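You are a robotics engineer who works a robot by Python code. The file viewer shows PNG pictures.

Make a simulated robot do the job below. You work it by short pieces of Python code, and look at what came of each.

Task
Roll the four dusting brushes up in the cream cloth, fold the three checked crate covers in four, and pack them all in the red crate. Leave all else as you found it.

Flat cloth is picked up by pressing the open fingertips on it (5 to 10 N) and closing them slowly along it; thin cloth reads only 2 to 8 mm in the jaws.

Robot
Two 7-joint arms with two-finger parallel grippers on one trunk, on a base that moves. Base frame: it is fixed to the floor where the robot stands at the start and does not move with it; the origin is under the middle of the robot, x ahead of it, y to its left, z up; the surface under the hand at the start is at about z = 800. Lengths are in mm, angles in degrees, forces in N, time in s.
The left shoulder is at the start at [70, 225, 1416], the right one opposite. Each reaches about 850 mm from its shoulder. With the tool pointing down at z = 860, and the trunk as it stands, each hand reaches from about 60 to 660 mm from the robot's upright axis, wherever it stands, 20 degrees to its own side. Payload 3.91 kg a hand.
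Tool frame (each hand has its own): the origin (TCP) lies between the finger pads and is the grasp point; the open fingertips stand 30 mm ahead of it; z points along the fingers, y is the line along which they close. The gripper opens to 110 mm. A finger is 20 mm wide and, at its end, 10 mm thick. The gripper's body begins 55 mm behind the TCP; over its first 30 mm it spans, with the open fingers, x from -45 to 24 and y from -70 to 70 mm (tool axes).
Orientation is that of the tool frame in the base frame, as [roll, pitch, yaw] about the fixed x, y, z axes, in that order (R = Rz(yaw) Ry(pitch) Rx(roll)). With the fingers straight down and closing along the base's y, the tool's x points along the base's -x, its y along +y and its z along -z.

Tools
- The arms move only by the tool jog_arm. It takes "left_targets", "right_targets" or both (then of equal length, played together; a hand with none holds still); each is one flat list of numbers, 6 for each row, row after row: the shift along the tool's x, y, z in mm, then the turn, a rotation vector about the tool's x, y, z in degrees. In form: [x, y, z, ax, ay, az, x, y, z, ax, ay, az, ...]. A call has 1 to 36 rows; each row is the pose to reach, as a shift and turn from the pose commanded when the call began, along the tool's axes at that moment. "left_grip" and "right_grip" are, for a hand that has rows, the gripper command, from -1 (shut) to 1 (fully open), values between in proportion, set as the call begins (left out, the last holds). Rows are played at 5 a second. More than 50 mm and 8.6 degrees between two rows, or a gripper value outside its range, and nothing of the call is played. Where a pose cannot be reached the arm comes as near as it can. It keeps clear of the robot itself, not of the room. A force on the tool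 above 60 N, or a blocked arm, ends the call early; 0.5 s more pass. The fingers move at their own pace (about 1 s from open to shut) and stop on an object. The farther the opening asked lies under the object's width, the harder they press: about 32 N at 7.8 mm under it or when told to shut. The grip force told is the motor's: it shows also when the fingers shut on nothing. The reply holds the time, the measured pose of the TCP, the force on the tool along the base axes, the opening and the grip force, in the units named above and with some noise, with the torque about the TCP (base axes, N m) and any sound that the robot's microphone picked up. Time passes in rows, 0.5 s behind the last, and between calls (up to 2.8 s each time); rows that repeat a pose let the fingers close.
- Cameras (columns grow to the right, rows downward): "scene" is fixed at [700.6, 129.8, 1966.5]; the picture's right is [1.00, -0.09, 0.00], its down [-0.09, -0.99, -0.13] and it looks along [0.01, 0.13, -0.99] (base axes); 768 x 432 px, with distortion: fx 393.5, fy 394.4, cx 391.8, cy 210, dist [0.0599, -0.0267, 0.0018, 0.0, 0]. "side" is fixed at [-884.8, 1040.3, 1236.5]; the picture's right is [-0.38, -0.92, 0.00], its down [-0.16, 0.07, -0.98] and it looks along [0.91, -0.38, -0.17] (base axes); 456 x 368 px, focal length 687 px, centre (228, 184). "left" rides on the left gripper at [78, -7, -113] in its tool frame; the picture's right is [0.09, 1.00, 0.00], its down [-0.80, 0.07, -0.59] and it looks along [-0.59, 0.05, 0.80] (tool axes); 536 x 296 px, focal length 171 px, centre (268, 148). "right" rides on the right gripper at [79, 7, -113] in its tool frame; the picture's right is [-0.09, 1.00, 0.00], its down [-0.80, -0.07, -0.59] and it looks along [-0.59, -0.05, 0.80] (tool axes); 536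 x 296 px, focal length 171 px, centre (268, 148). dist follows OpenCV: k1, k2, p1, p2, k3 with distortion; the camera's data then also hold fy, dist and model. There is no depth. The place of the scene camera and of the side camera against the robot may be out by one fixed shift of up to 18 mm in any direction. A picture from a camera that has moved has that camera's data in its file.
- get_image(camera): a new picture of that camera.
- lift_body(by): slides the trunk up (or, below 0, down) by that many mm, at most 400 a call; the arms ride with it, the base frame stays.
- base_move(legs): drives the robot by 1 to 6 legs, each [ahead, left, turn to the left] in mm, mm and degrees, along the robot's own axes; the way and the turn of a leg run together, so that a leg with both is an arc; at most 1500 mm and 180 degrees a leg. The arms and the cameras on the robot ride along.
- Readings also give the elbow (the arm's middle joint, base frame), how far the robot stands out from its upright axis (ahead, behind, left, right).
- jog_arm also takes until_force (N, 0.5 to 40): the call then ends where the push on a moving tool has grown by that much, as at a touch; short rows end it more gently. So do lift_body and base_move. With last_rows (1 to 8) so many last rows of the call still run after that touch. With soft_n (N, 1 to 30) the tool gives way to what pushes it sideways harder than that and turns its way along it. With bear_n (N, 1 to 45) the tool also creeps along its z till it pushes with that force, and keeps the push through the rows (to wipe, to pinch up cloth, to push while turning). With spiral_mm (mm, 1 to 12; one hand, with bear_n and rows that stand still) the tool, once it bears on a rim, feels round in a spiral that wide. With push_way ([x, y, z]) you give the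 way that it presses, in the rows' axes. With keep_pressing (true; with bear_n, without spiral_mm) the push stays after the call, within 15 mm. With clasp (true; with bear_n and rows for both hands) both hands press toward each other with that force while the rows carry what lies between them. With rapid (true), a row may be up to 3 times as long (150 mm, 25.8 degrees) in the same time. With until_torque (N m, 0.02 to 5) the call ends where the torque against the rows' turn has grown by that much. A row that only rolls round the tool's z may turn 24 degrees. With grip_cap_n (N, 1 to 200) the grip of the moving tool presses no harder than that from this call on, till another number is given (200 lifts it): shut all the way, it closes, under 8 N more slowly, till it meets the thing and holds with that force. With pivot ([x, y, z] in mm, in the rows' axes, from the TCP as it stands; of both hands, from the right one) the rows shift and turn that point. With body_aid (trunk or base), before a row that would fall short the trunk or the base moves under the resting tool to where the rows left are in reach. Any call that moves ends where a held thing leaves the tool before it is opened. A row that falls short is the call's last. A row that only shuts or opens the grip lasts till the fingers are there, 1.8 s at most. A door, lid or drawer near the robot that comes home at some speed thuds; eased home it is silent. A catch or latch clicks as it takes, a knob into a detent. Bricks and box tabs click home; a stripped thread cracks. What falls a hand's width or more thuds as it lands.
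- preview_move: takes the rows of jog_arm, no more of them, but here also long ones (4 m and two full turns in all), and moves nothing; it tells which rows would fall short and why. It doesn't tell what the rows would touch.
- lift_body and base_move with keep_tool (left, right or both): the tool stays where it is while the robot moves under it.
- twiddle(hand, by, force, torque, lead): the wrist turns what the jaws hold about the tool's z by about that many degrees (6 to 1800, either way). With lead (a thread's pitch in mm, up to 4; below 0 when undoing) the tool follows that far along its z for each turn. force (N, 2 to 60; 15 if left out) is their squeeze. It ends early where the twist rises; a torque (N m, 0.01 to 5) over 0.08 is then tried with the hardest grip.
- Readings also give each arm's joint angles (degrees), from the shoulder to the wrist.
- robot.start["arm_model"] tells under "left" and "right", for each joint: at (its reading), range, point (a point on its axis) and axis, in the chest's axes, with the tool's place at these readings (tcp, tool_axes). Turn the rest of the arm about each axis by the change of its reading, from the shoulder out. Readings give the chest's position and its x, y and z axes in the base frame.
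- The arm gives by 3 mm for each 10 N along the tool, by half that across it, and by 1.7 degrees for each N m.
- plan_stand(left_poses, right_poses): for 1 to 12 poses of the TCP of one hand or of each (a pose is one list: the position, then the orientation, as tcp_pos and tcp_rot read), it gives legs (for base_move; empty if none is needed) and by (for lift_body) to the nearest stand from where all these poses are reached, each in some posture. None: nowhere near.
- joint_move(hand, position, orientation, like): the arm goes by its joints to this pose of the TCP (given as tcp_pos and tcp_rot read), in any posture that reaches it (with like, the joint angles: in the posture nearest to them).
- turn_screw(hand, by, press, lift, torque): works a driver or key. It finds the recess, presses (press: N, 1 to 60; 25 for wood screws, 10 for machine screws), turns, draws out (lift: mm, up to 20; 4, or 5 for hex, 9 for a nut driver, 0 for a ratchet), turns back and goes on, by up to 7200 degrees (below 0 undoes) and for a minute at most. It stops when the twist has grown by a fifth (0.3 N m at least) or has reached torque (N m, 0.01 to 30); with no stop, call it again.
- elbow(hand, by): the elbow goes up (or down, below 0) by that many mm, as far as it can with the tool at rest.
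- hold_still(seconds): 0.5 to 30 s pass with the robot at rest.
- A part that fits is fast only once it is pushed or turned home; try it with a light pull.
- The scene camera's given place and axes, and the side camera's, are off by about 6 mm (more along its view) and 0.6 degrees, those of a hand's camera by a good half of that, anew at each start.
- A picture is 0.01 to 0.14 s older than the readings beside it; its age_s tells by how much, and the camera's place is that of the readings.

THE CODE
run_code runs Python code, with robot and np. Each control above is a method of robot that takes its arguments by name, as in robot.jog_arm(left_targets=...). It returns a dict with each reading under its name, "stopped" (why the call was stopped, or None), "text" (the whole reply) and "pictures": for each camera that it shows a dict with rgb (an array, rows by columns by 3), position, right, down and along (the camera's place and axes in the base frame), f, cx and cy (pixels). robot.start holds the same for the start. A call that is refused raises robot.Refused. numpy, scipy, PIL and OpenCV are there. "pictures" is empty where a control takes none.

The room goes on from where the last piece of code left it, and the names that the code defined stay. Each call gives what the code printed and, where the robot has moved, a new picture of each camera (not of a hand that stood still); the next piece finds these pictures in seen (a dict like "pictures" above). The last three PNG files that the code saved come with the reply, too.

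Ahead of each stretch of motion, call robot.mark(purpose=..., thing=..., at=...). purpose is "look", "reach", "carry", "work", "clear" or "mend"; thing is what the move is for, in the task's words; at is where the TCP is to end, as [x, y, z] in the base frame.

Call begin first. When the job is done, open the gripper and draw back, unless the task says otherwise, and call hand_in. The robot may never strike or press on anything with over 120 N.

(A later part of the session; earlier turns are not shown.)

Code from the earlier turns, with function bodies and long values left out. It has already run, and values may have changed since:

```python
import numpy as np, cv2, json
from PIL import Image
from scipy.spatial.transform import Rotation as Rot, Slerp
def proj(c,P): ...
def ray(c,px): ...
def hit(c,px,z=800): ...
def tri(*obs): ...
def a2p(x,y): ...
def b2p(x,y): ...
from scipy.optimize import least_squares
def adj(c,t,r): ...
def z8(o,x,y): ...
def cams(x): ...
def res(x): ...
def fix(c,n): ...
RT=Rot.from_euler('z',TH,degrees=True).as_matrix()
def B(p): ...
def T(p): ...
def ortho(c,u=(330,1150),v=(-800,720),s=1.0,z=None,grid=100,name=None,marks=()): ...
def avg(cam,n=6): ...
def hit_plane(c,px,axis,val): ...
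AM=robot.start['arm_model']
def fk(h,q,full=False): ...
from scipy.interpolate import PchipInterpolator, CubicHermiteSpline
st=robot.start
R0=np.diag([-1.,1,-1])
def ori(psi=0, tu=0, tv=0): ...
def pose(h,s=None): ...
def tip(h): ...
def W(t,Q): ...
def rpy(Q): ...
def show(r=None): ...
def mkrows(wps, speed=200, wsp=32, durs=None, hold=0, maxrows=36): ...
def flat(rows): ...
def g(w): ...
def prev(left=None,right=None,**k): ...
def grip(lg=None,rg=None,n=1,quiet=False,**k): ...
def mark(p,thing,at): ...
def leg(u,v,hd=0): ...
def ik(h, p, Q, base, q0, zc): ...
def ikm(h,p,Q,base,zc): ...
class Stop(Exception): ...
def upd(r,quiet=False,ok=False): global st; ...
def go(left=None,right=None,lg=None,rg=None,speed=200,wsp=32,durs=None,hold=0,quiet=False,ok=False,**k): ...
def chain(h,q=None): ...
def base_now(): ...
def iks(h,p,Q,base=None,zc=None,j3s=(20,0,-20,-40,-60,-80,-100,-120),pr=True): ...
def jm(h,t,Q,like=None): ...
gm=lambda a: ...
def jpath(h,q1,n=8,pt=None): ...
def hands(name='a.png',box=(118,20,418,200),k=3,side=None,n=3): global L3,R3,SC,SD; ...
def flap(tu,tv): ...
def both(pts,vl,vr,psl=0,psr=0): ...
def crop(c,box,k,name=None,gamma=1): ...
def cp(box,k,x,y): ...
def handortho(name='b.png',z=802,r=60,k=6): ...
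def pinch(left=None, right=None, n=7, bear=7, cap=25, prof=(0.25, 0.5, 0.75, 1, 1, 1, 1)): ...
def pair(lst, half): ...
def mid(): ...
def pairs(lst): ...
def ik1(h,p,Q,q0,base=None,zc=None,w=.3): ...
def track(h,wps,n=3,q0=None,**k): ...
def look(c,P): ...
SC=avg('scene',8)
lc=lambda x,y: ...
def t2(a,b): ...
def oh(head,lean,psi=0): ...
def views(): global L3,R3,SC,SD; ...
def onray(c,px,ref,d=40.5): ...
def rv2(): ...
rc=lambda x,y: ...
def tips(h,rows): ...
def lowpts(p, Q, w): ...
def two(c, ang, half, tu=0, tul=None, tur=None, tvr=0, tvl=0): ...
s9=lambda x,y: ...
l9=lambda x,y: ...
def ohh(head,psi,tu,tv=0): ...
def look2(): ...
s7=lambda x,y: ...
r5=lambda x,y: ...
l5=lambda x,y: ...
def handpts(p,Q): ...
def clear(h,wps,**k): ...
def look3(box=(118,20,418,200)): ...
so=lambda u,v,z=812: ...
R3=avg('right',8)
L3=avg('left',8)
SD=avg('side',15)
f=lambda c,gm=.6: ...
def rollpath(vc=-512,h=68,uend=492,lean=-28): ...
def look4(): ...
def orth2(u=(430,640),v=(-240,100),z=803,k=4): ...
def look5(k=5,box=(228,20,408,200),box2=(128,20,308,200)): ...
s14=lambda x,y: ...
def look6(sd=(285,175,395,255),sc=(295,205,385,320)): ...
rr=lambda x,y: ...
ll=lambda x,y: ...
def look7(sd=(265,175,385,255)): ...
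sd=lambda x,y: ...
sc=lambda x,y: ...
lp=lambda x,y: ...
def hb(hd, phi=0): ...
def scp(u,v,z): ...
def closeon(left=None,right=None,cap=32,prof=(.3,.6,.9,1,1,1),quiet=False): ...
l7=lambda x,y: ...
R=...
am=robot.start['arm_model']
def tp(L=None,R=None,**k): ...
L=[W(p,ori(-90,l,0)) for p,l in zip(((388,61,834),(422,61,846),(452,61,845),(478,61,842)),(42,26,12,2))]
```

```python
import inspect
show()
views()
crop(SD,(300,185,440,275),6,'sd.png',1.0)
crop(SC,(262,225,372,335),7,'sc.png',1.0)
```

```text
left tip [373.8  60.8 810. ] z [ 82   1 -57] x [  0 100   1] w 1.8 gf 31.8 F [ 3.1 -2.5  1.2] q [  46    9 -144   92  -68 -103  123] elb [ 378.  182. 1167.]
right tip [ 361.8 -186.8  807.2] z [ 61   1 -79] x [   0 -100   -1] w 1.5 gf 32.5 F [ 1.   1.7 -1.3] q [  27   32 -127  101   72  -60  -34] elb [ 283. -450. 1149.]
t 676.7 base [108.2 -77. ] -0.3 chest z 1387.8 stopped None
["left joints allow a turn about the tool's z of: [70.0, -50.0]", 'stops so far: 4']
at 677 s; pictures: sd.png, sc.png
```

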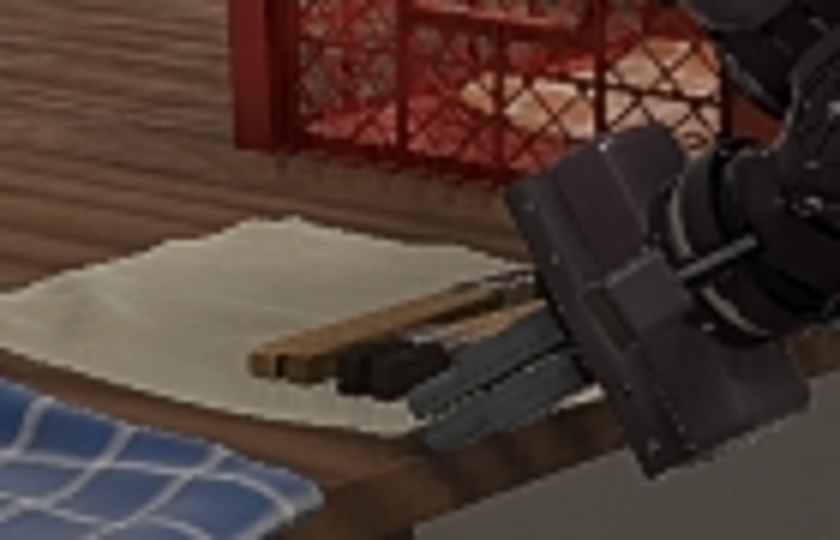

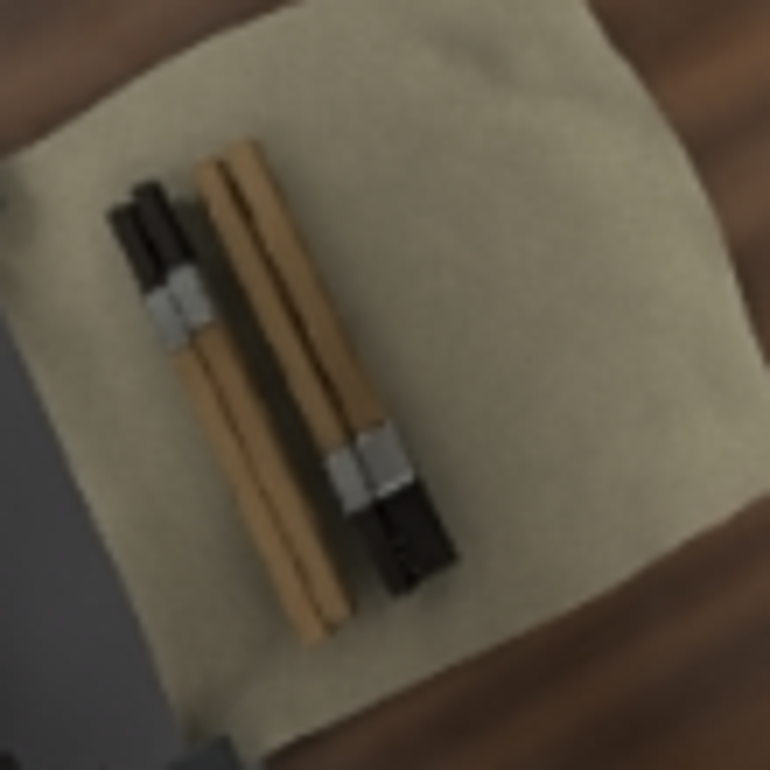

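```python
crop(SC,(0,0,768,432),1.6,'sc.png',0.8)
crop(SD,(0,0,456,368),2.2,'sd.png',0.8)
I=Image.new('RGB',(1072,1184));I.paste(crop(L3,(0,0,536,296),2,None,0.8),(0,0));I.paste(crop(R3,(0,0,536,296),2,None,0.8),(0,592));I.save('h.png')
print(robot.start['arm_model']['left'])
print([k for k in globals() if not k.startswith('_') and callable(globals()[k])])
print(st['text'])
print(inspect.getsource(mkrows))
```

```text
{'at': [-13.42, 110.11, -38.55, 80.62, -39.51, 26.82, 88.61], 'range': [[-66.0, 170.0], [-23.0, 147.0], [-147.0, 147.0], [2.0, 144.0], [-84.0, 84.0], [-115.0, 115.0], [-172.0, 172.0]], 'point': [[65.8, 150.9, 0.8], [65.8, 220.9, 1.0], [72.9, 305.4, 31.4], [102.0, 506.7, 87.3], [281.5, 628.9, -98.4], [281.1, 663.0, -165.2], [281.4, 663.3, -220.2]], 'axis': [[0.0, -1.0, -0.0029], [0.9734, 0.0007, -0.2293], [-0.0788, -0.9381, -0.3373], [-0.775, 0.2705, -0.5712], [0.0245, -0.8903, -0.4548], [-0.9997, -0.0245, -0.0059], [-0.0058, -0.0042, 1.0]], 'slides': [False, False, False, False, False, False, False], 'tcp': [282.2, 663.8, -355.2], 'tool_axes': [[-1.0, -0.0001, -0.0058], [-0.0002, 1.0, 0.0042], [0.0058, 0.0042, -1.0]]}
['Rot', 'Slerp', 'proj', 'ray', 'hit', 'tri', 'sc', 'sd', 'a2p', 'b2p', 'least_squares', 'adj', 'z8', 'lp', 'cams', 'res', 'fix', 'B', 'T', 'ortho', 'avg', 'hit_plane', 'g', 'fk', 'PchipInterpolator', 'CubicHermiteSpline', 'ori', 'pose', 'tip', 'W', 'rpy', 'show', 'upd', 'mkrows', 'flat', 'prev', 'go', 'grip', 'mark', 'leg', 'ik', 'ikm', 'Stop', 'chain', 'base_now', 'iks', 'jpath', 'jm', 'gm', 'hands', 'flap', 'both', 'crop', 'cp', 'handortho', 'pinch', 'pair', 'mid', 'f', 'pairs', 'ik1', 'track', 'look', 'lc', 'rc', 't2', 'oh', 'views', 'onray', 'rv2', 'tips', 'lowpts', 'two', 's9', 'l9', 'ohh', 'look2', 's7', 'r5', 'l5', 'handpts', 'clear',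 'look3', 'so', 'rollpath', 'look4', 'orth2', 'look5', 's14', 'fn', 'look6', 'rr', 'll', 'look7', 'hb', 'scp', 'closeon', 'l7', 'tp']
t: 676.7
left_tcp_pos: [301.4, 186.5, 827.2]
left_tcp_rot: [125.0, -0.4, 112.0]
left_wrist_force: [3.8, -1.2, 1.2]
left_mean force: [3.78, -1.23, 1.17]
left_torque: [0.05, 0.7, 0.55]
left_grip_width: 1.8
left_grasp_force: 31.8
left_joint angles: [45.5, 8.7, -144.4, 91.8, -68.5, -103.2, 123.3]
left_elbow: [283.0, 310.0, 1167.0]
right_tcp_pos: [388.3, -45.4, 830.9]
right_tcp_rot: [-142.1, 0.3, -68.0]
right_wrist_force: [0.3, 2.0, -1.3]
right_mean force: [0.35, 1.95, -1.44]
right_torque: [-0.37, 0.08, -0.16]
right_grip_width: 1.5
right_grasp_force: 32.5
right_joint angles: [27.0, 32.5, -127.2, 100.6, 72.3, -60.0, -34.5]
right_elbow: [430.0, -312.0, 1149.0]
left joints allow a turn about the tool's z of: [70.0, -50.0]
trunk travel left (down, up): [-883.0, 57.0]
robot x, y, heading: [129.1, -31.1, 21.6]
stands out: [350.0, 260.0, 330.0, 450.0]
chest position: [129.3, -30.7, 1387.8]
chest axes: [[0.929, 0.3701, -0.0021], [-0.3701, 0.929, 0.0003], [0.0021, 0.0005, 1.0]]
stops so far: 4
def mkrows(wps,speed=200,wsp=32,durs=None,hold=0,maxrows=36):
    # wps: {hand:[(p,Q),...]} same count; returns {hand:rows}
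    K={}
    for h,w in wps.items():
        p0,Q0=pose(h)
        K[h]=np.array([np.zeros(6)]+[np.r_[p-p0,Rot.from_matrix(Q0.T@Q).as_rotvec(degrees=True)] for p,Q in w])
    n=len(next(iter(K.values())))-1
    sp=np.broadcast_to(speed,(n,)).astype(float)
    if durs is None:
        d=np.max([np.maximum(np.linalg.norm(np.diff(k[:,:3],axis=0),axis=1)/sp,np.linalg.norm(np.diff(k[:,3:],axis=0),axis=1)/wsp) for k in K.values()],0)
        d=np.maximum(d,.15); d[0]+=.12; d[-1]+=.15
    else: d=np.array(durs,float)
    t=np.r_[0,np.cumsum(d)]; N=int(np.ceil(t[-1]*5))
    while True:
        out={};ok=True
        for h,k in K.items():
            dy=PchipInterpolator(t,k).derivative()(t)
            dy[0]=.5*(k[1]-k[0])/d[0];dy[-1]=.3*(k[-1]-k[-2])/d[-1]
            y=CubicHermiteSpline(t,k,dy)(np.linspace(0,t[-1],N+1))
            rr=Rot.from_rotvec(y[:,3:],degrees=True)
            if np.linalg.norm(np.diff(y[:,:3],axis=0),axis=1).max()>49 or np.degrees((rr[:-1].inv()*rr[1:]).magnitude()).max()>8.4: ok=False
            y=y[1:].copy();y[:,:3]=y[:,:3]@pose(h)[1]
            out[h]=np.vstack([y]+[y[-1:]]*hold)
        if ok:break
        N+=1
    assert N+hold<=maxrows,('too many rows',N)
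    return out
at 677 s; pictures: sc.png, sd.png, h.png
```

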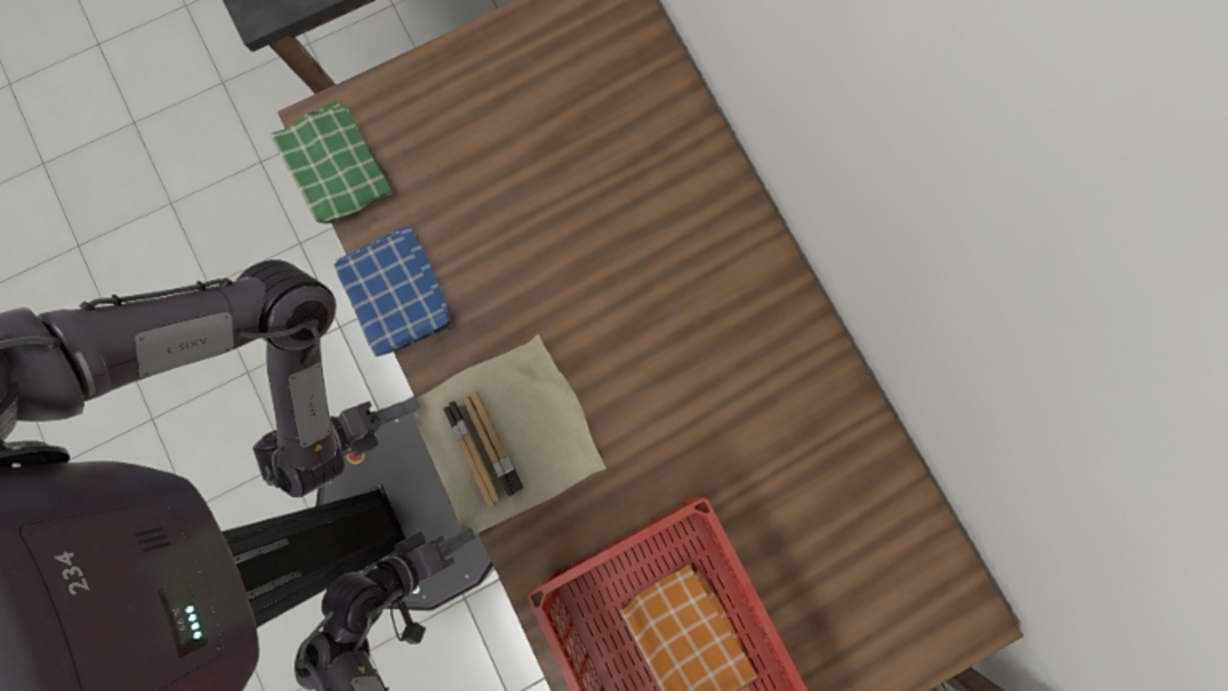

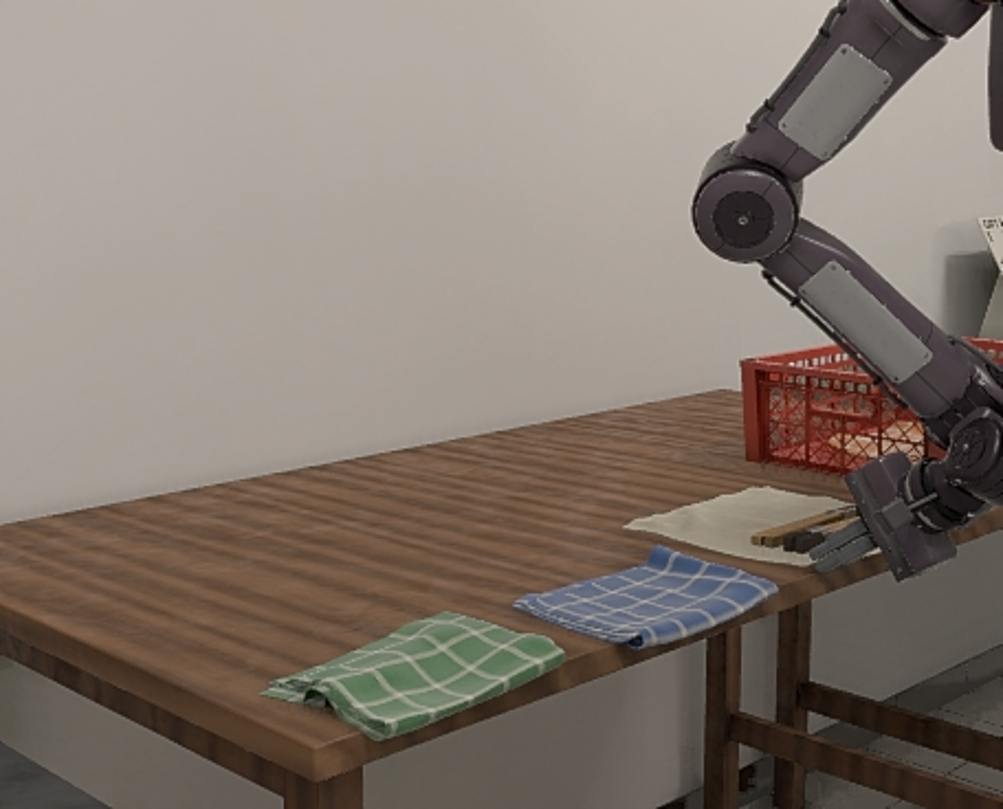

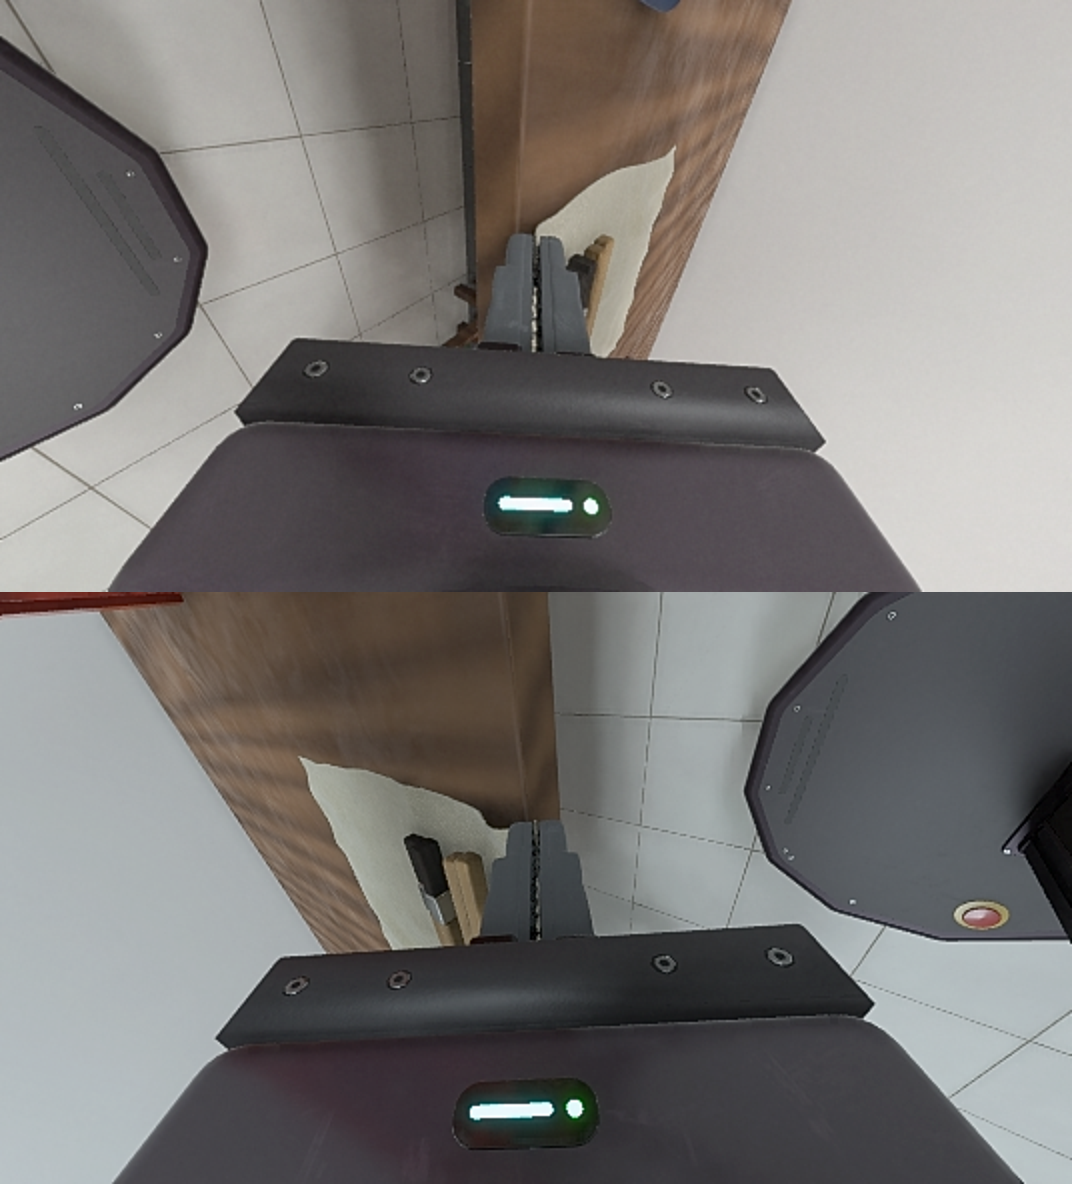

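```python
def selfmo(h,p,Q,q0,j2s,base=None,zc=None):
    base=base or base_now();zc=zc or st['chest position'][2]
    C=Rot.from_euler('z',base[2],degrees=True).as_matrix();o=np.array([base[0],base[1],zc])+C@[4,2,0]
    pc=C.T@(p-o);Qc=C.T@Q;q=np.array(q0,float)
    for j2 in j2s:
        def f_(x):
            P,M=fk(h,x);return np.r_[P-pc,Rot.from_matrix(M@Qc.T).as_rotvec(degrees=True)*5,(x[1]-j2)*2,(x-q)*.005]
        s=least_squares(f_,q,max_nfev=80);q=s.x
        print('  ',q.round().astype(int),round(np.linalg.norm(s.fun[:7]),1),(C@fk(h,q,True)[2][3]+o).round())
p,Q=pose('left');q=st['left_joint angles']
print('now');selfmo('left',p,Q,q,[-10,0,9,18,27,36,45,54])
for t,l in (((388,61,834),42),((422,61,846),26),((478,61,842),2),((500,61,815),-15)):
    print(t,l);selfmo('left',*W(t,ori(-90,l)),q,[9,18,27,36,45,54])
p,Q=pose('right');q=st['right_joint angles']
print('right now');selfmo('right',p,Q,q,[18,27,36,45,54])
for t,l in (((422,-185,854),22),((486,-185,844),2),((500,-185,815),-15)):
    print(t,l);selfmo('right',*W(t,ori(90,l)),q,[27,36,45,54])
```

```text
now
   [  51  -10 -185   93   64 -102   32] 0.0 [ 397.   95. 1188.]
   [  56    0 -168   99    5  -98   72] 0.0 [ 418.  140. 1206.]
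   [  44    9 -144   91  -71 -104  126] 0.0 [ 377.  180. 1165.]
   [  28   18 -120   82 -105 -123  141] 0.0 [ 309.  222. 1128.]
   [   9   24  -88   77 -122 -146  136] 7.3 [ 224.  248. 1110.]
   [   9   25  -88   79 -122 -146  135] 23.7 [ 224.  256. 1113.]
   [   9   27  -88   81 -122 -146  135] 40.2 [ 224.  263. 1115.]
   [   9   28  -88   83 -122 -145  134] 56.7 [ 223.  269. 1118.]
(388, 61, 834) 42
   [  67    9 -155  111  -30  -84   94] 0.0 [ 447.  183. 1257.]
   [  52   18 -161  104   82  -77  -14] 0.0 [ 395.  232. 1198.]
   [  44   27 -149  104   83  -68  -27] 0.0 [ 358.  272. 1183.]
   [  32   36 -132  105   78  -59  -37] 0.0 [ 304.  310. 1170.]
   [  3  44 -95 107  66 -43 -52] 3.0 [ 192.  339. 1159.]
   [  4  46 -95 108  64 -43 -50] 18.7 [ 194.  348. 1166.]
(422, 61, 846) 26
   [  84    9 -155  116  -30  -55   94] 0.0 [ 474.  183. 1340.]
   [  80   18 -150  116  -28  -57   83] 0.0 [ 461.  227. 1325.]
   [  76   27 -144  116  -25  -60   70] 0.0 [ 440.  270. 1307.]
   [  69   36 -136  116  -19  -62   54] 0.0 [ 409.  310. 1286.]
   [  58   45 -125  116  -11  -63   34] 0.0 [ 363.  346. 1260.]
   [ 25  53 -94 117   9 -63  -6] 1.8 [ 261.  374. 1211.]
(478, 61, 842) 2
   [  95    9 -156  102  -25   -8   86] 0.0 [ 478.  183. 1395.]
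   [  89   18 -146  101  -34  -11   78] 0.0 [ 468.  226. 1371.]
   [  81   27 -133  100  -44  -16   70] 0.0 [ 449.  267. 1336.]
   [  66   36 -110   98  -56  -25   58] 0.0 [ 409.  306. 1279.]
   [ 47  40 -86  97 -65 -35  48] 10.5 [ 358.  324. 1226.]
   [ 47  42 -86  99 -63 -35  46] 26.5 [ 353.  332. 1229.]
(500, 61, 815) -15
   [  85    9 -149   78  -34   20   75] 0.0 [ 475.  181. 1346.]
   [  76   18 -130   75  -52   11   60] 0.0 [ 458.  222. 1307.]
   [ 53  26 -89  68 -75 -15  41] 3.3 [ 404.  256. 1223.]
   [ 53  28 -89  71 -74 -15  41] 19.0 [ 400.  267. 1225.]
   [ 53  30 -89  74 -73 -15  42] 34.8 [ 396.  276. 1227.]
   [ 53  32 -89  76 -72 -15  42] 50.6 [ 392.  285. 1229.]
right now
   [  50   18 -155  102   60  -77    1] 0.0 [ 385. -390. 1188.]
   [  37   27 -140  100   72  -67  -24] 0.0 [ 327. -429. 1159.]
   [  15   36 -112  101   69  -53  -44] 0.0 [ 235. -465. 1140.]
   [  3  39 -96 103  63 -46 -50] 13.5 [ 186. -477. 1142.]
   [  3  41 -96 105  61 -45 -48] 29.3 [ 188. -486. 1148.]
(422, -185, 854) 22
   [-20  27 -48 115  36 -64 -72] 0.0 [  97. -426. 1125.]
   [-11  36 -56 115  26 -67 -52] 0.0 [ 139. -466. 1137.]
   [  6  45 -70 116   4 -69 -18] 0.0 [ 206. -503. 1163.]
   [ 22  49 -84 117 -13 -67   7] 12.3 [ 259. -516. 1190.]
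(486, -185, 844) 2
   [ 26  27 -53  90 -80 -55  38] 0.0 [ 306. -426. 1145.]
   [ 48  33 -85  93 -69 -36  51] 6.6 [ 373. -452. 1214.]
   [ 48  35 -86  95 -67 -36  50] 22.6 [ 369. -461. 1217.]
   [ 48  37 -86  96 -66 -36  49] 38.5 [ 364. -469. 1219.]
(500, -185, 815) -15
   [  39   11  -91   51  120 -159 -146] 38.0 [ 367. -343. 1158.]
   [  39   13  -91   55  120 -158 -144] 53.3 [ 365. -354. 1159.]
   [  39   15  -91   59  120 -157 -143] 68.8 [ 364. -364. 1160.]
   [  39   17  -91   62  120 -156 -142] 84.6 [ 363. -373. 1161.]
at 677 s; pictures: none, as the robot has not moved
```

```python
p,Q=pose('left');q=st['left_joint angles']
for bu,bv,zc in ((108,-77,1440),(60,-77,1388),(30,-77,1388),(30,-65,1420)):
    print('base',bu,bv,zc)
    for t,l in (((373.8,60.8,810),55),((388,61,834),42),((478,61,842),2),((500,61,815),-15)):
        print(' ',t,l);selfmo('left',*W(t,ori(-90,l)),[55,20,-140,100,-20,-80,60],[9,18,27,36],base=(bu,bv,0),zc=zc)
```

```text
base 108 -77 1440
  (373.8, 60.8, 810) 55
   [  48    0 -163   86  -18  -92   91] 19.3 [ 390.  140. 1228.]
   [  48    1 -160   87  -23  -93   93] 36.2 [ 389.  146. 1227.]
   [  47    3 -157   87  -32  -94   99] 52.9 [ 387.  152. 1225.]
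   [   7   18  -87   60 -128 -155  146] 41.3 [ 216.  220. 1152.]
  (388, 61, 834) 42
   [  60    9 -164  100   18  -79   54] 0.0 [ 426.  188. 1276.]
   [  50   18 -159   95   56  -74   10] 0.0 [ 387.  232. 1243.]
   [  40   27 -145   94   66  -64  -11] 0.0 [ 340.  272. 1221.]
   [  23   36 -121   94   65  -51  -29] 0.0 [ 267.  309. 1205.]
  (478, 61, 842) 2
   [  84    9 -154   92  -25   -9   82] 0.0 [ 472.  184. 1395.]
   [  79   18 -142   91  -34  -13   72] 0.0 [ 459.  227. 1370.]
   [  69   27 -126   89  -43  -19   61] 0.0 [ 431.  268. 1334.]
   [ 41  36 -84  87 -58 -37  38] 0.8 [ 347.  305. 1250.]
  (500, 61, 815) -15
   [  72    9 -142   64  -40   18   65] 0.0 [ 458.  181. 1337.]
   [  56   18 -104   57  -63   -4   40] 0.0 [ 417.  221. 1275.]
   [ 48  21 -87  57 -69 -17  32] 13.6 [ 392.  237. 1250.]
   [ 48  24 -87  61 -68 -17  33] 28.9 [ 388.  248. 1252.]
base 60 -77 1388
  (373.8, 60.8, 810) 55
   [  57    4 -154   95  -46  -93  109] 11.3 [ 372.  159. 1212.]
   [  27   18 -110   75 -120 -129  150] 0.0 [ 255.  221. 1126.]
   [  13   22  -86   73 -129 -145  140] 11.0 [ 197.  241. 1112.]
   [  13   24  -86   76 -129 -145  139] 27.3 [ 197.  248. 1114.]
  (388, 61, 834) 42
   [  73    9 -157  109  -19  -76   85] 0.0 [ 410.  185. 1287.]
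   [  69   18 -159  109   23  -76   41] 0.0 [ 392.  232. 1270.]
   [  59   27 -152  106   51  -71    5] 0.0 [ 353.  274. 1234.]
   [  45   36 -137  105   60  -63  -18] 0.0 [ 298.  312. 1203.]
  (478, 61, 842) 2
   [  94    9 -154   93  -26   -1   82] 0.0 [ 428.  184. 1392.]
   [  88   18 -142   92  -37   -5   73] 0.0 [ 418.  227. 1364.]
   [  78   27 -125   90  -48  -13   63] 0.0 [ 396.  268. 1322.]
   [ 51  35 -86  87 -66 -31  44] 2.5 [ 333.  302. 1231.]
  (500, 61, 815) -15
   [  79    9 -140   64  -45   24   63] 0.0 [ 420.  180. 1318.]
   [ 57  17 -89  52 -75 -10  33] 1.3 [ 375.  217. 1230.]
   [ 56  20 -89  56 -74 -11  34] 16.2 [ 371.  231. 1231.]
   [ 56  23 -89  60 -74 -12  35] 31.3 [ 367.  244. 1232.]
base 30 -77 1388
  (373.8, 60.8, 810) 55
   [  51    9 -167   86   79  -80   -1] 0.0 [ 319.  189. 1187.]
   [  44   18 -154   85   83  -69  -17] 0.0 [ 287.  231. 1170.]
   [  34   27 -137   86   80  -56  -27] 0.0 [ 243.  271. 1156.]
   [  6  36 -94  89  67 -32 -45] 0.5 [ 126.  306. 1136.]
  (388, 61, 834) 42
   [  76    9 -157  107  -18  -71   83] 0.0 [ 385.  185. 1301.]
   [  73   18 -156  108    6  -72   55] 0.0 [ 370.  231. 1288.]
   [  65   27 -151  106   30  -70   24] 0.0 [ 340.  274. 1261.]
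   [  52   36 -138  105   45  -64   -3] 0.0 [ 290.  312. 1225.]
  (478, 61, 842) 2
   [  93    9 -153   87  -27    3   80] 0.0 [ 398.  184. 1386.]
   [  86   18 -139   86  -39   -2   69] 0.0 [ 388.  226. 1356.]
   [  74   27 -118   83  -53  -12   56] 0.0 [ 362.  267. 1305.]
   [ 54  33 -86  81 -66 -28  41] 7.7 [ 313.  291. 1235.]
  (500, 61, 815) -15
   [  69    9 -120   47  -62   17   43] 0.0 [ 376.  176. 1275.]
   [ 59  14 -90  43 -75  -8  28] 11.2 [ 353.  198. 1235.]
   [ 58  17 -89  49 -74  -9  30] 25.3 [ 349.  214. 1236.]
   [ 58  20 -89  53 -73  -9  32] 39.9 [ 346.  228. 1237.]
base 30 -65 1420
  (373.8, 60.8, 810) 55
   [  48    9 -163   80   63  -78   12] 0.0 [ 309.  200. 1209.]
   [  38   18 -148   77   74  -65  -11] 0.0 [ 266.  241. 1184.]
   [  24   27 -122   78   72  -47  -27] 0.0 [ 201.  280. 1165.]
   [  6  31 -95  81  64 -31 -41] 10.2 [ 128.  298. 1157.]
  (388, 61, 834) 42
   [  70    9 -156  100  -11  -70   75] 0.0 [ 373.  197. 1303.]
   [  65   18 -153  100   12  -70   47] 0.0 [ 355.  242. 1286.]
   [  56   27 -144   98   33  -67   17] 0.0 [ 318.  284. 1257.]
   [  39   36 -125   97   46  -59  -12] 0.0 [ 250.  322. 1218.]
  (478, 61, 842) 2
   [  85    9 -148   80  -31    2   76] 0.0 [ 395.  194. 1379.]
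   [  77   18 -131   78  -43   -5   63] 0.0 [ 380.  237. 1344.]
   [ 57  27 -97  75 -59 -23  43] 0.0 [ 332.  277. 1271.]
   [ 50  29 -85  76 -61 -30  36] 14.8 [ 308.  289. 1247.]
  (500, 61, 815) -15
   [ 47   6 -53  26 -73 -40   5] 9.1 [ 327.  172. 1224.]
   [ 55  10 -87  37 -71 -11  24] 21.6 [ 345.  192. 1250.]
   [ 55  14 -88  43 -71 -11  26] 35.0 [ 343.  209. 1251.]
   [ 55  16 -88  47 -70 -11  28] 49.2 [ 340.  224. 1252.]
at 677 s; pictures: none, as the robot has not moved
```

```python
def fkT(h,q,base=None,zc=None):
    P,Q=fk(h,q);C=RT.T@np.array(st['chest axes']).T
    return C@P+T(st['chest position']),C@Q
def angs(Q):
    # back to psi,tu,tv
    a=Rot.from_matrix(Q@R0.T).as_euler('YXZ',degrees=True);return np.array([a[2],-a[0],a[1]])
q0=np.array(st['left_joint angles']);P0,Q0_=fkT('left',q0);off=pose('left')[0]-P0;print(off,angs(Q0_),angs(pose('left')[1]))
keys=np.array([(373.8,60.8,810,55),(388,61,834,42),(422,61,846,26),(452,61,845,12),(478,61,842,2)])
N=12;ss=np.linspace(0,4,N+1)[1:];des=PchipInterpolator(np.arange(5),keys)(ss)
rg=np.array(AM['left']['range'])
def cost(x):
    qs=np.vstack([q0,x.reshape(N,7)]);r=[]
    for i in range(N):
        P,Q=fkT('left',qs[i+1]);t=P+off+30*Q[:,2]
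        r+=list((t-des[i,:3])*1.0);w=.12 if i<N-1 else 1
        r+=list(Rot.from_matrix(Q@ori(-90,des[i,3]).T).as_rotvec(degrees=True)*w)
    r+=list((np.diff(qs,axis=0)*.12).ravel())
    return np.array(r)
qg=np.array([81,27,-133,100,-44,-16,70.])
x0=np.array([q0+(qg-q0)*s for s in np.linspace(0,1,N+1)[1:]])
lo=np.tile(rg[:,0]+6,(N,1));hi=np.tile(rg[:,1]-6,(N,1))
s=least_squares(cost,np.clip(x0,lo+.1,hi-.1).ravel(),bounds=(lo.ravel(),hi.ravel()),max_nfev=40)
qs=s.x.reshape(N,7);LP=[]
for q in qs:
    P,Q=fkT('left',q);t=P+off+30*Q[:,2];LP.append((t,Q));print(q.round().astype(int),t.round(),angs(Q).round())
print(tp([W(t,Q) for t,Q in LP],None,durs=[.3]*N))
```

```text
[ 3.   2.7 -1.2] [-90.4  55.2   0.4] [-90.3  55.    0.3]
[  49   12 -141   98  -66  -98  118] [377.  61. 819.] [-89.  50.   3.]
[  54   13 -141  103  -63  -92  113] [382.  61. 828.] [-90.  46.   3.]
[  59   14 -141  107  -59  -86  108] [388.  61. 834.] [-90.  42.   4.]
[  64   15 -141  110  -55  -78  103] [397.  61. 839.] [-90.  37.   5.]
[  69   17 -140  112  -52  -69   98] [410.  61. 844.] [-90.  32.   5.]
[  73   19 -139  113  -49  -61   92] [422.  61. 846.] [-90.  27.   5.]
[  76   22 -138  112  -46  -52   87] [432.  61. 846.] [-89.  22.   5.]
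[  78   24 -136  111  -45  -44   82] [442.  61. 845.] [-89.  17.   4.]
[  80   25 -135  109  -44  -36   79] [452.  61. 845.] [-89.  13.   3.]
[  81   26 -134  106  -44  -29   75] [461.  61. 844.] [-90.   9.   2.]
[  82   26 -134  103  -44  -22   73] [470.  61. 843.] [-90.   5.   1.]
[  82   27 -133  100  -44  -16   70] [478.  61. 842.] [-90.   2.   0.]
(18, 'every row is in reach')
at 677 s; pictures: scene, side
```

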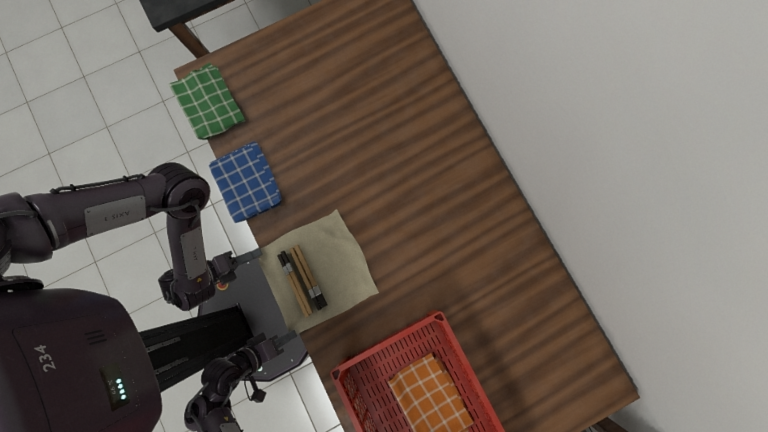

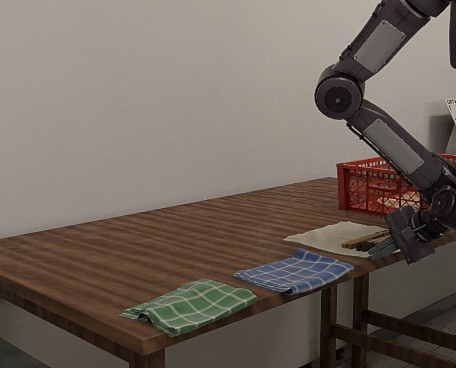

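```python
keysR=np.array([(361.8,-186.8,807,38),(380,-185,838,32),(422,-185,854,22),(458,-185,850,11),(486,-185,844,2)])
dR=PchipInterpolator(np.arange(5),keysR)(ss)
Lw=[W(t,Q) for t,Q in LP];Rw=[W(d[:3],ori(90,d[3])) for d in dR]
print(tp(Lw,Rw,durs=[.28]*N))
mark('work','roll the brushes up in the cream cloth',Lw[-1][0])
go(Lw,Rw,durs=[.28]*N)
def look8(g=.8):
    views()
    I=Image.new('RGB',(1600,770));I.paste(crop(SD,(300,185,440,275),6,None,g),(0,0));I.paste(crop(SC,(262,225,372,335),7,None,g),(840,0));I.save('a.png')
    I=Image.new('RGB',(1600,800));I.paste(crop(L3,(188,60,348,220),5,None,g),(0,0));I.paste(crop(R3,(188,60,348,220),5,None,g),(800,0));I.save('h.png')
look8()
```

```text
(17, 'every row is in reach')
left tip [477.5  61.1 841.1] z [   4   -1 -100] x [  0 100  -1] w 1.8 gf 32.6 F [ 1.4 -2.  -1. ] q [  82   27 -133  100  -43  -17   70] elb [ 447.  270. 1336.]
right tip [ 485.8 -184.6  844.3] z [   4    0 -100] x [   0 -100    0] w 1.5 gf 31.9 F [-0.6  1.3  0.2] q [ -6   5 -14  97 -49 -86 -27] elb [ 164. -322. 1088.]
t 681.3 base [108.2 -77. ] -0.3 chest z 1387.8 stopped None
["left joints allow a turn about the tool's z of: [250.0, -120.0]", "right joints allow a turn about the tool's z of: [280.0, -180.0]", 'stops so far: 4']
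at 681 s; pictures: scene, right, left, side, a.png, h.png
```

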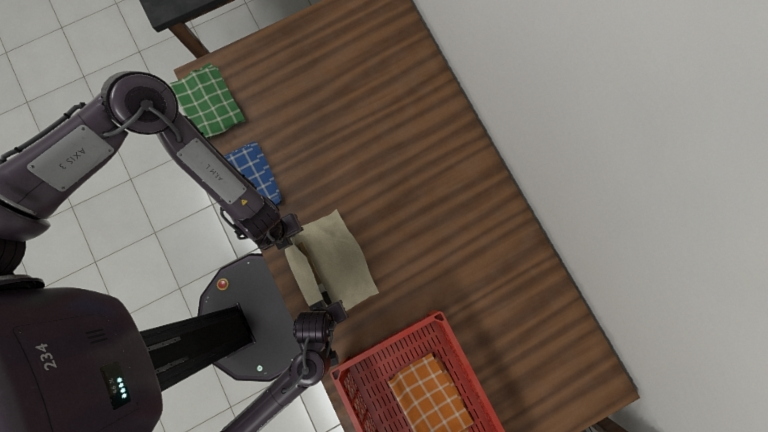

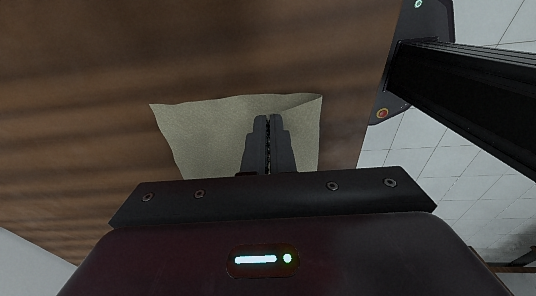

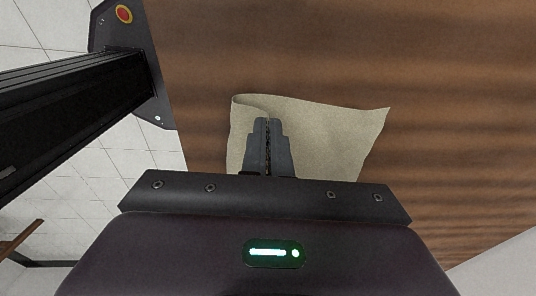

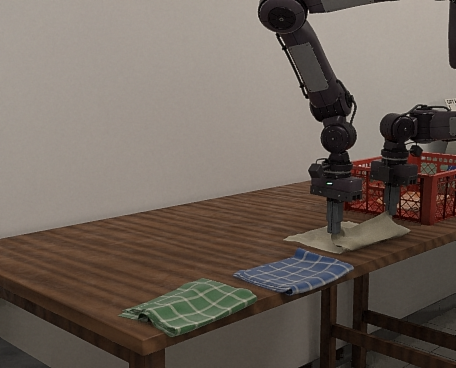

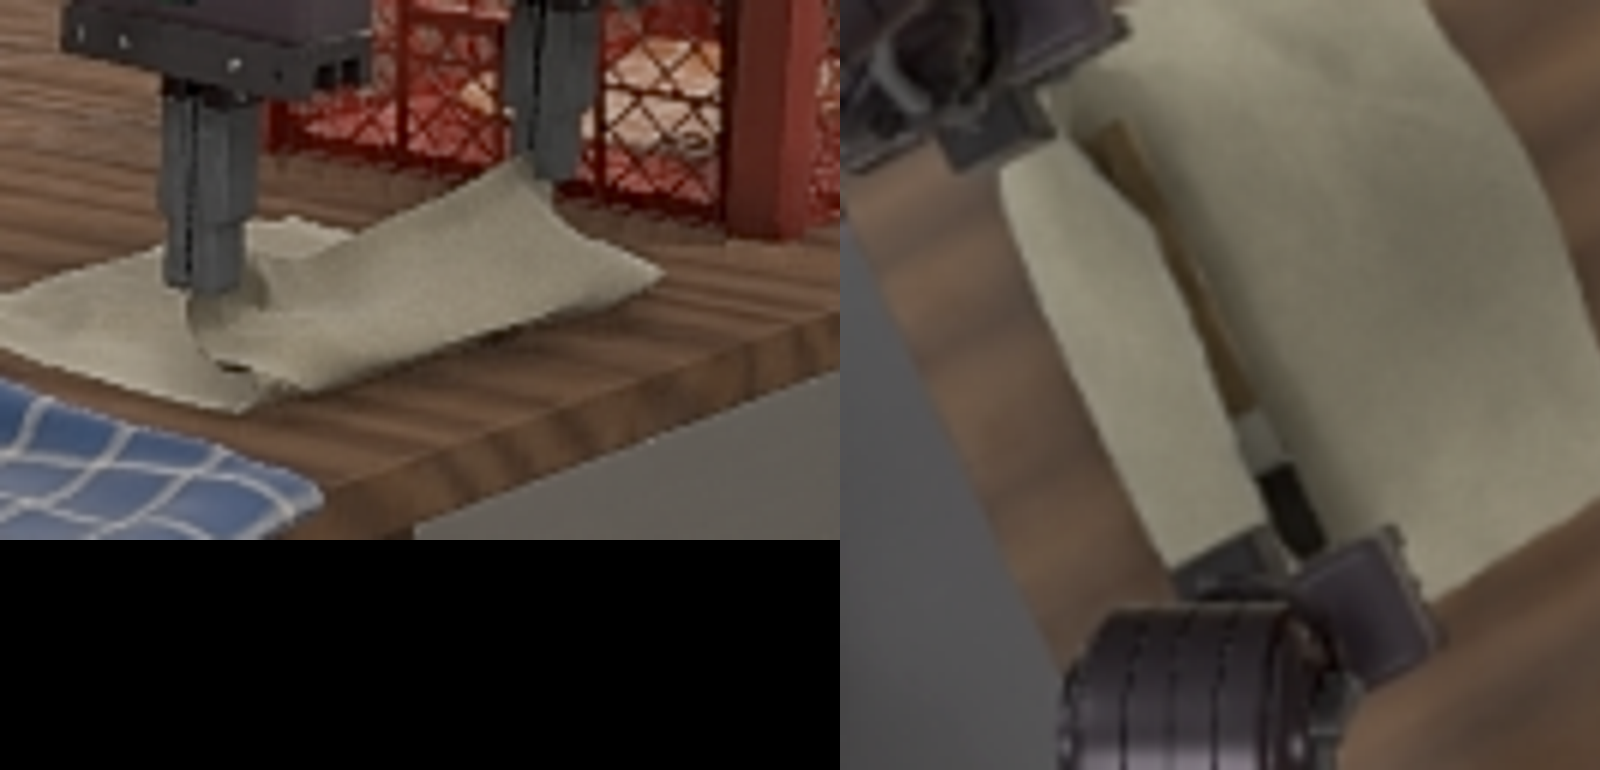

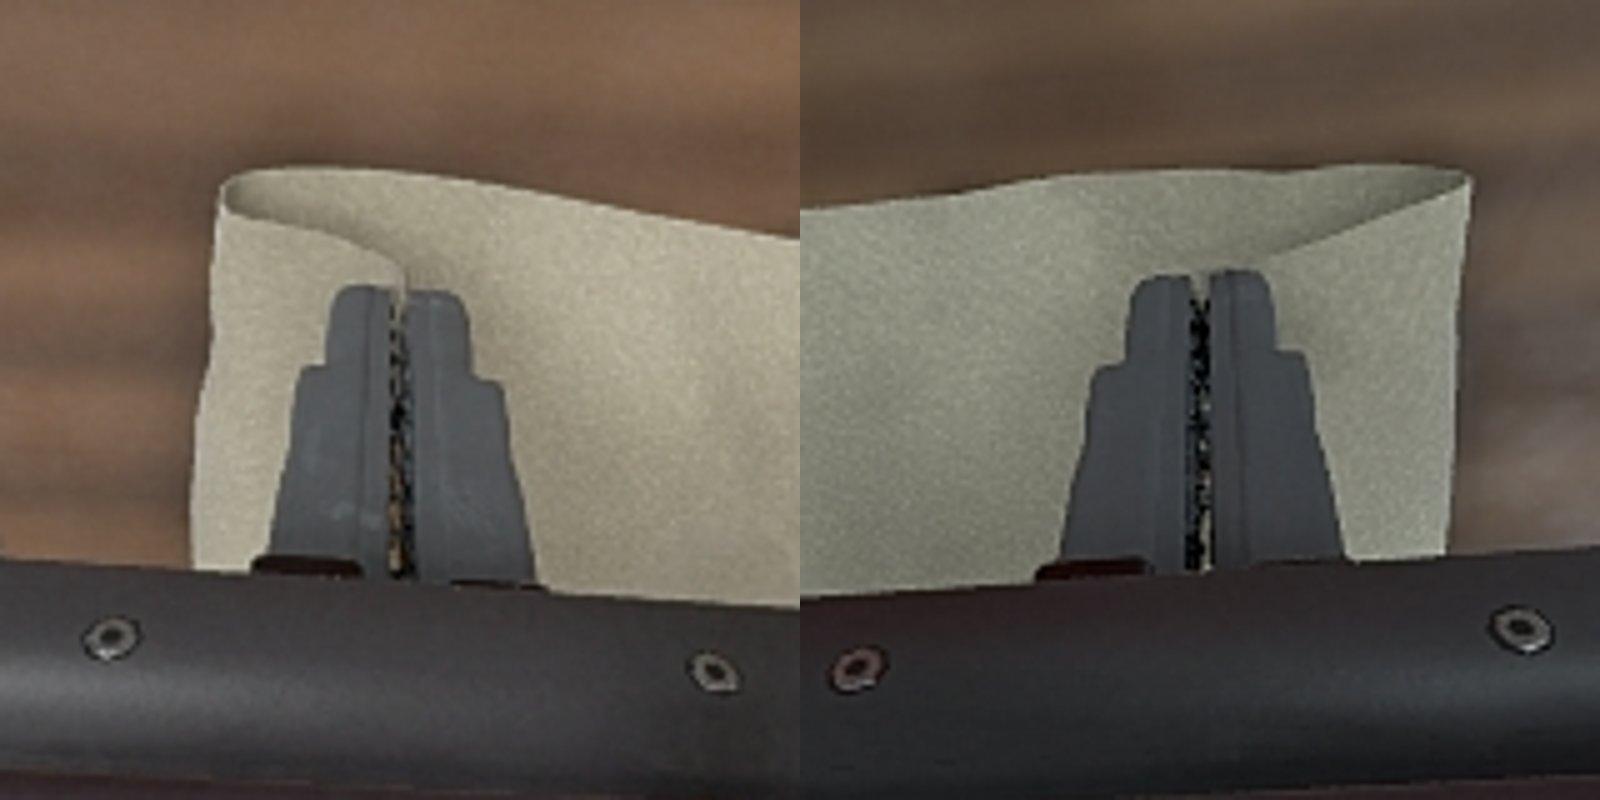

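```python
ortho(f(SC,.8),(380,660),(-230,110),4,z=815,grid=20,name='a.png')
handortho('b.png',z=808,r=80,k=5)
p,Q=pose('right');q=st['right_joint angles']
print('right now');selfmo('right',p,Q,q,[5,14,22,28,32])
for t,l in (((515,-185,835),-8),((520,-185,812),-20)):
    print(t,l);selfmo('right',*W(t,ori(90,l)),q,[5,10,14,18,22])
    selfmo('right',*W(t,ori(90,l)),[81,27,-133,100,-44,-16,70.],[22,18,14])
```

```text
Traceback (most recent call last):
  File "code251", line 1, in <module>
    ortho(f(SC,.8),(380,660),(-230,110),4,z=815,grid=20,name='a.png')
    ~~~~~^^^^^^^^^^^^^^^^^^^^^^^^^^^^^^^^^^^^^^^^^^^^^^^^^^^^^^^^^^^^
  File "code6", line 12, in ortho
    px,d=proj(c,P); px[d<=1]=-10
         ~~~~^^^^^
  File "code2", line 5, in proj
    P=np.asarray(P,float); d=P-np.asarray(c['position'])
                                          ~^^^^^^^^^^^^
TypeError: 'Image' object is not subscriptable
at 681 s; pictures: none, as the robot has not moved
```

```python
def gam(c,g=.8):
    d=dict(c);d['rgb']=(255*(c['rgb']/255.)**g).astype('u1');return d
ortho(gam(SC),(380,660),(-230,110),4,z=815,grid=20,name='a.png')
handortho('b.png',z=808,r=80,k=5)
p,Q=pose('right');q=st['right_joint angles']
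print('right now');selfmo('right',p,Q,q,[5,14,22,28,32])
for t,l in (((515,-185,835),-8),((520,-185,812),-20)):
    print(t,l);selfmo('right',*W(t,ori(90,l)),q,[5,10,14,18,22])
    selfmo('right',*W(t,ori(90,l)),[81,27,-133,100,-44,-16,70.],[22,18,14])
```

```text
right now
   [ -4   5 -14  95 -55 -86 -21] 0.0 [ 174. -325. 1088.]
   [  9  14 -27  89 -85 -75  20] 0.0 [ 240. -368. 1101.]
   [ 17  22 -41  89 -84 -63  31] 0.0 [ 276. -404. 1122.]
   [ 27  28 -56  90 -79 -53  39] 0.0 [ 312. -431. 1150.]
   [ 42  32 -77  92 -72 -41  48] 0.0 [ 357. -447. 1194.]
(515, -185, 835) -8
   [   4   -1  -26   84   37  -96 -102] 12.1 [ 214. -292. 1089.]
   [   4    0  -28   84   42  -97 -105] 21.4 [ 217. -295. 1090.]
   [   5    1  -30   83   50  -98 -110] 28.7 [ 223. -299. 1090.]
   [  41   12  -93   55  124 -155 -143] 14.8 [ 374. -346. 1164.]
   [  41   13  -93   57  124 -154 -143] 21.7 [ 373. -351. 1165.]
   [  67   22 -109   77  -64   -8   55] 0.0 [ 437. -400. 1272.]
   [  76   18 -123   80  -55    0   63] 0.0 [ 456. -383. 1308.]
   [  82   14 -133   81  -47    6   69] 0.0 [ 466. -364. 1332.]
(520, -185, 812) -20
   [  12   -5  -20   67   31 -101 -101] 21.4 [ 259. -270. 1100.]
   [  12   -5  -21   67   34 -101 -103] 30.9 [ 259. -272. 1100.]
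   [  12   -4  -23   68   37 -102 -106] 38.5 [ 259. -275. 1100.]
   [  13   -4  -24   68   42 -103 -109] 46.0 [ 260. -277. 1100.]
   [  13   -3  -27   68   48 -104 -113] 53.5 [ 263. -280. 1101.]
   [ 56  15 -90  53 -78  -9  37] 17.4 [ 421. -363. 1222.]
   [ 56  14 -90  51 -78  -9  36] 10.9 [ 422. -356. 1222.]
   [ 56  12 -90  49 -78  -8  36] 4.5 [ 423. -349. 1222.]
at 681 s; pictures: a.png, b.png
```

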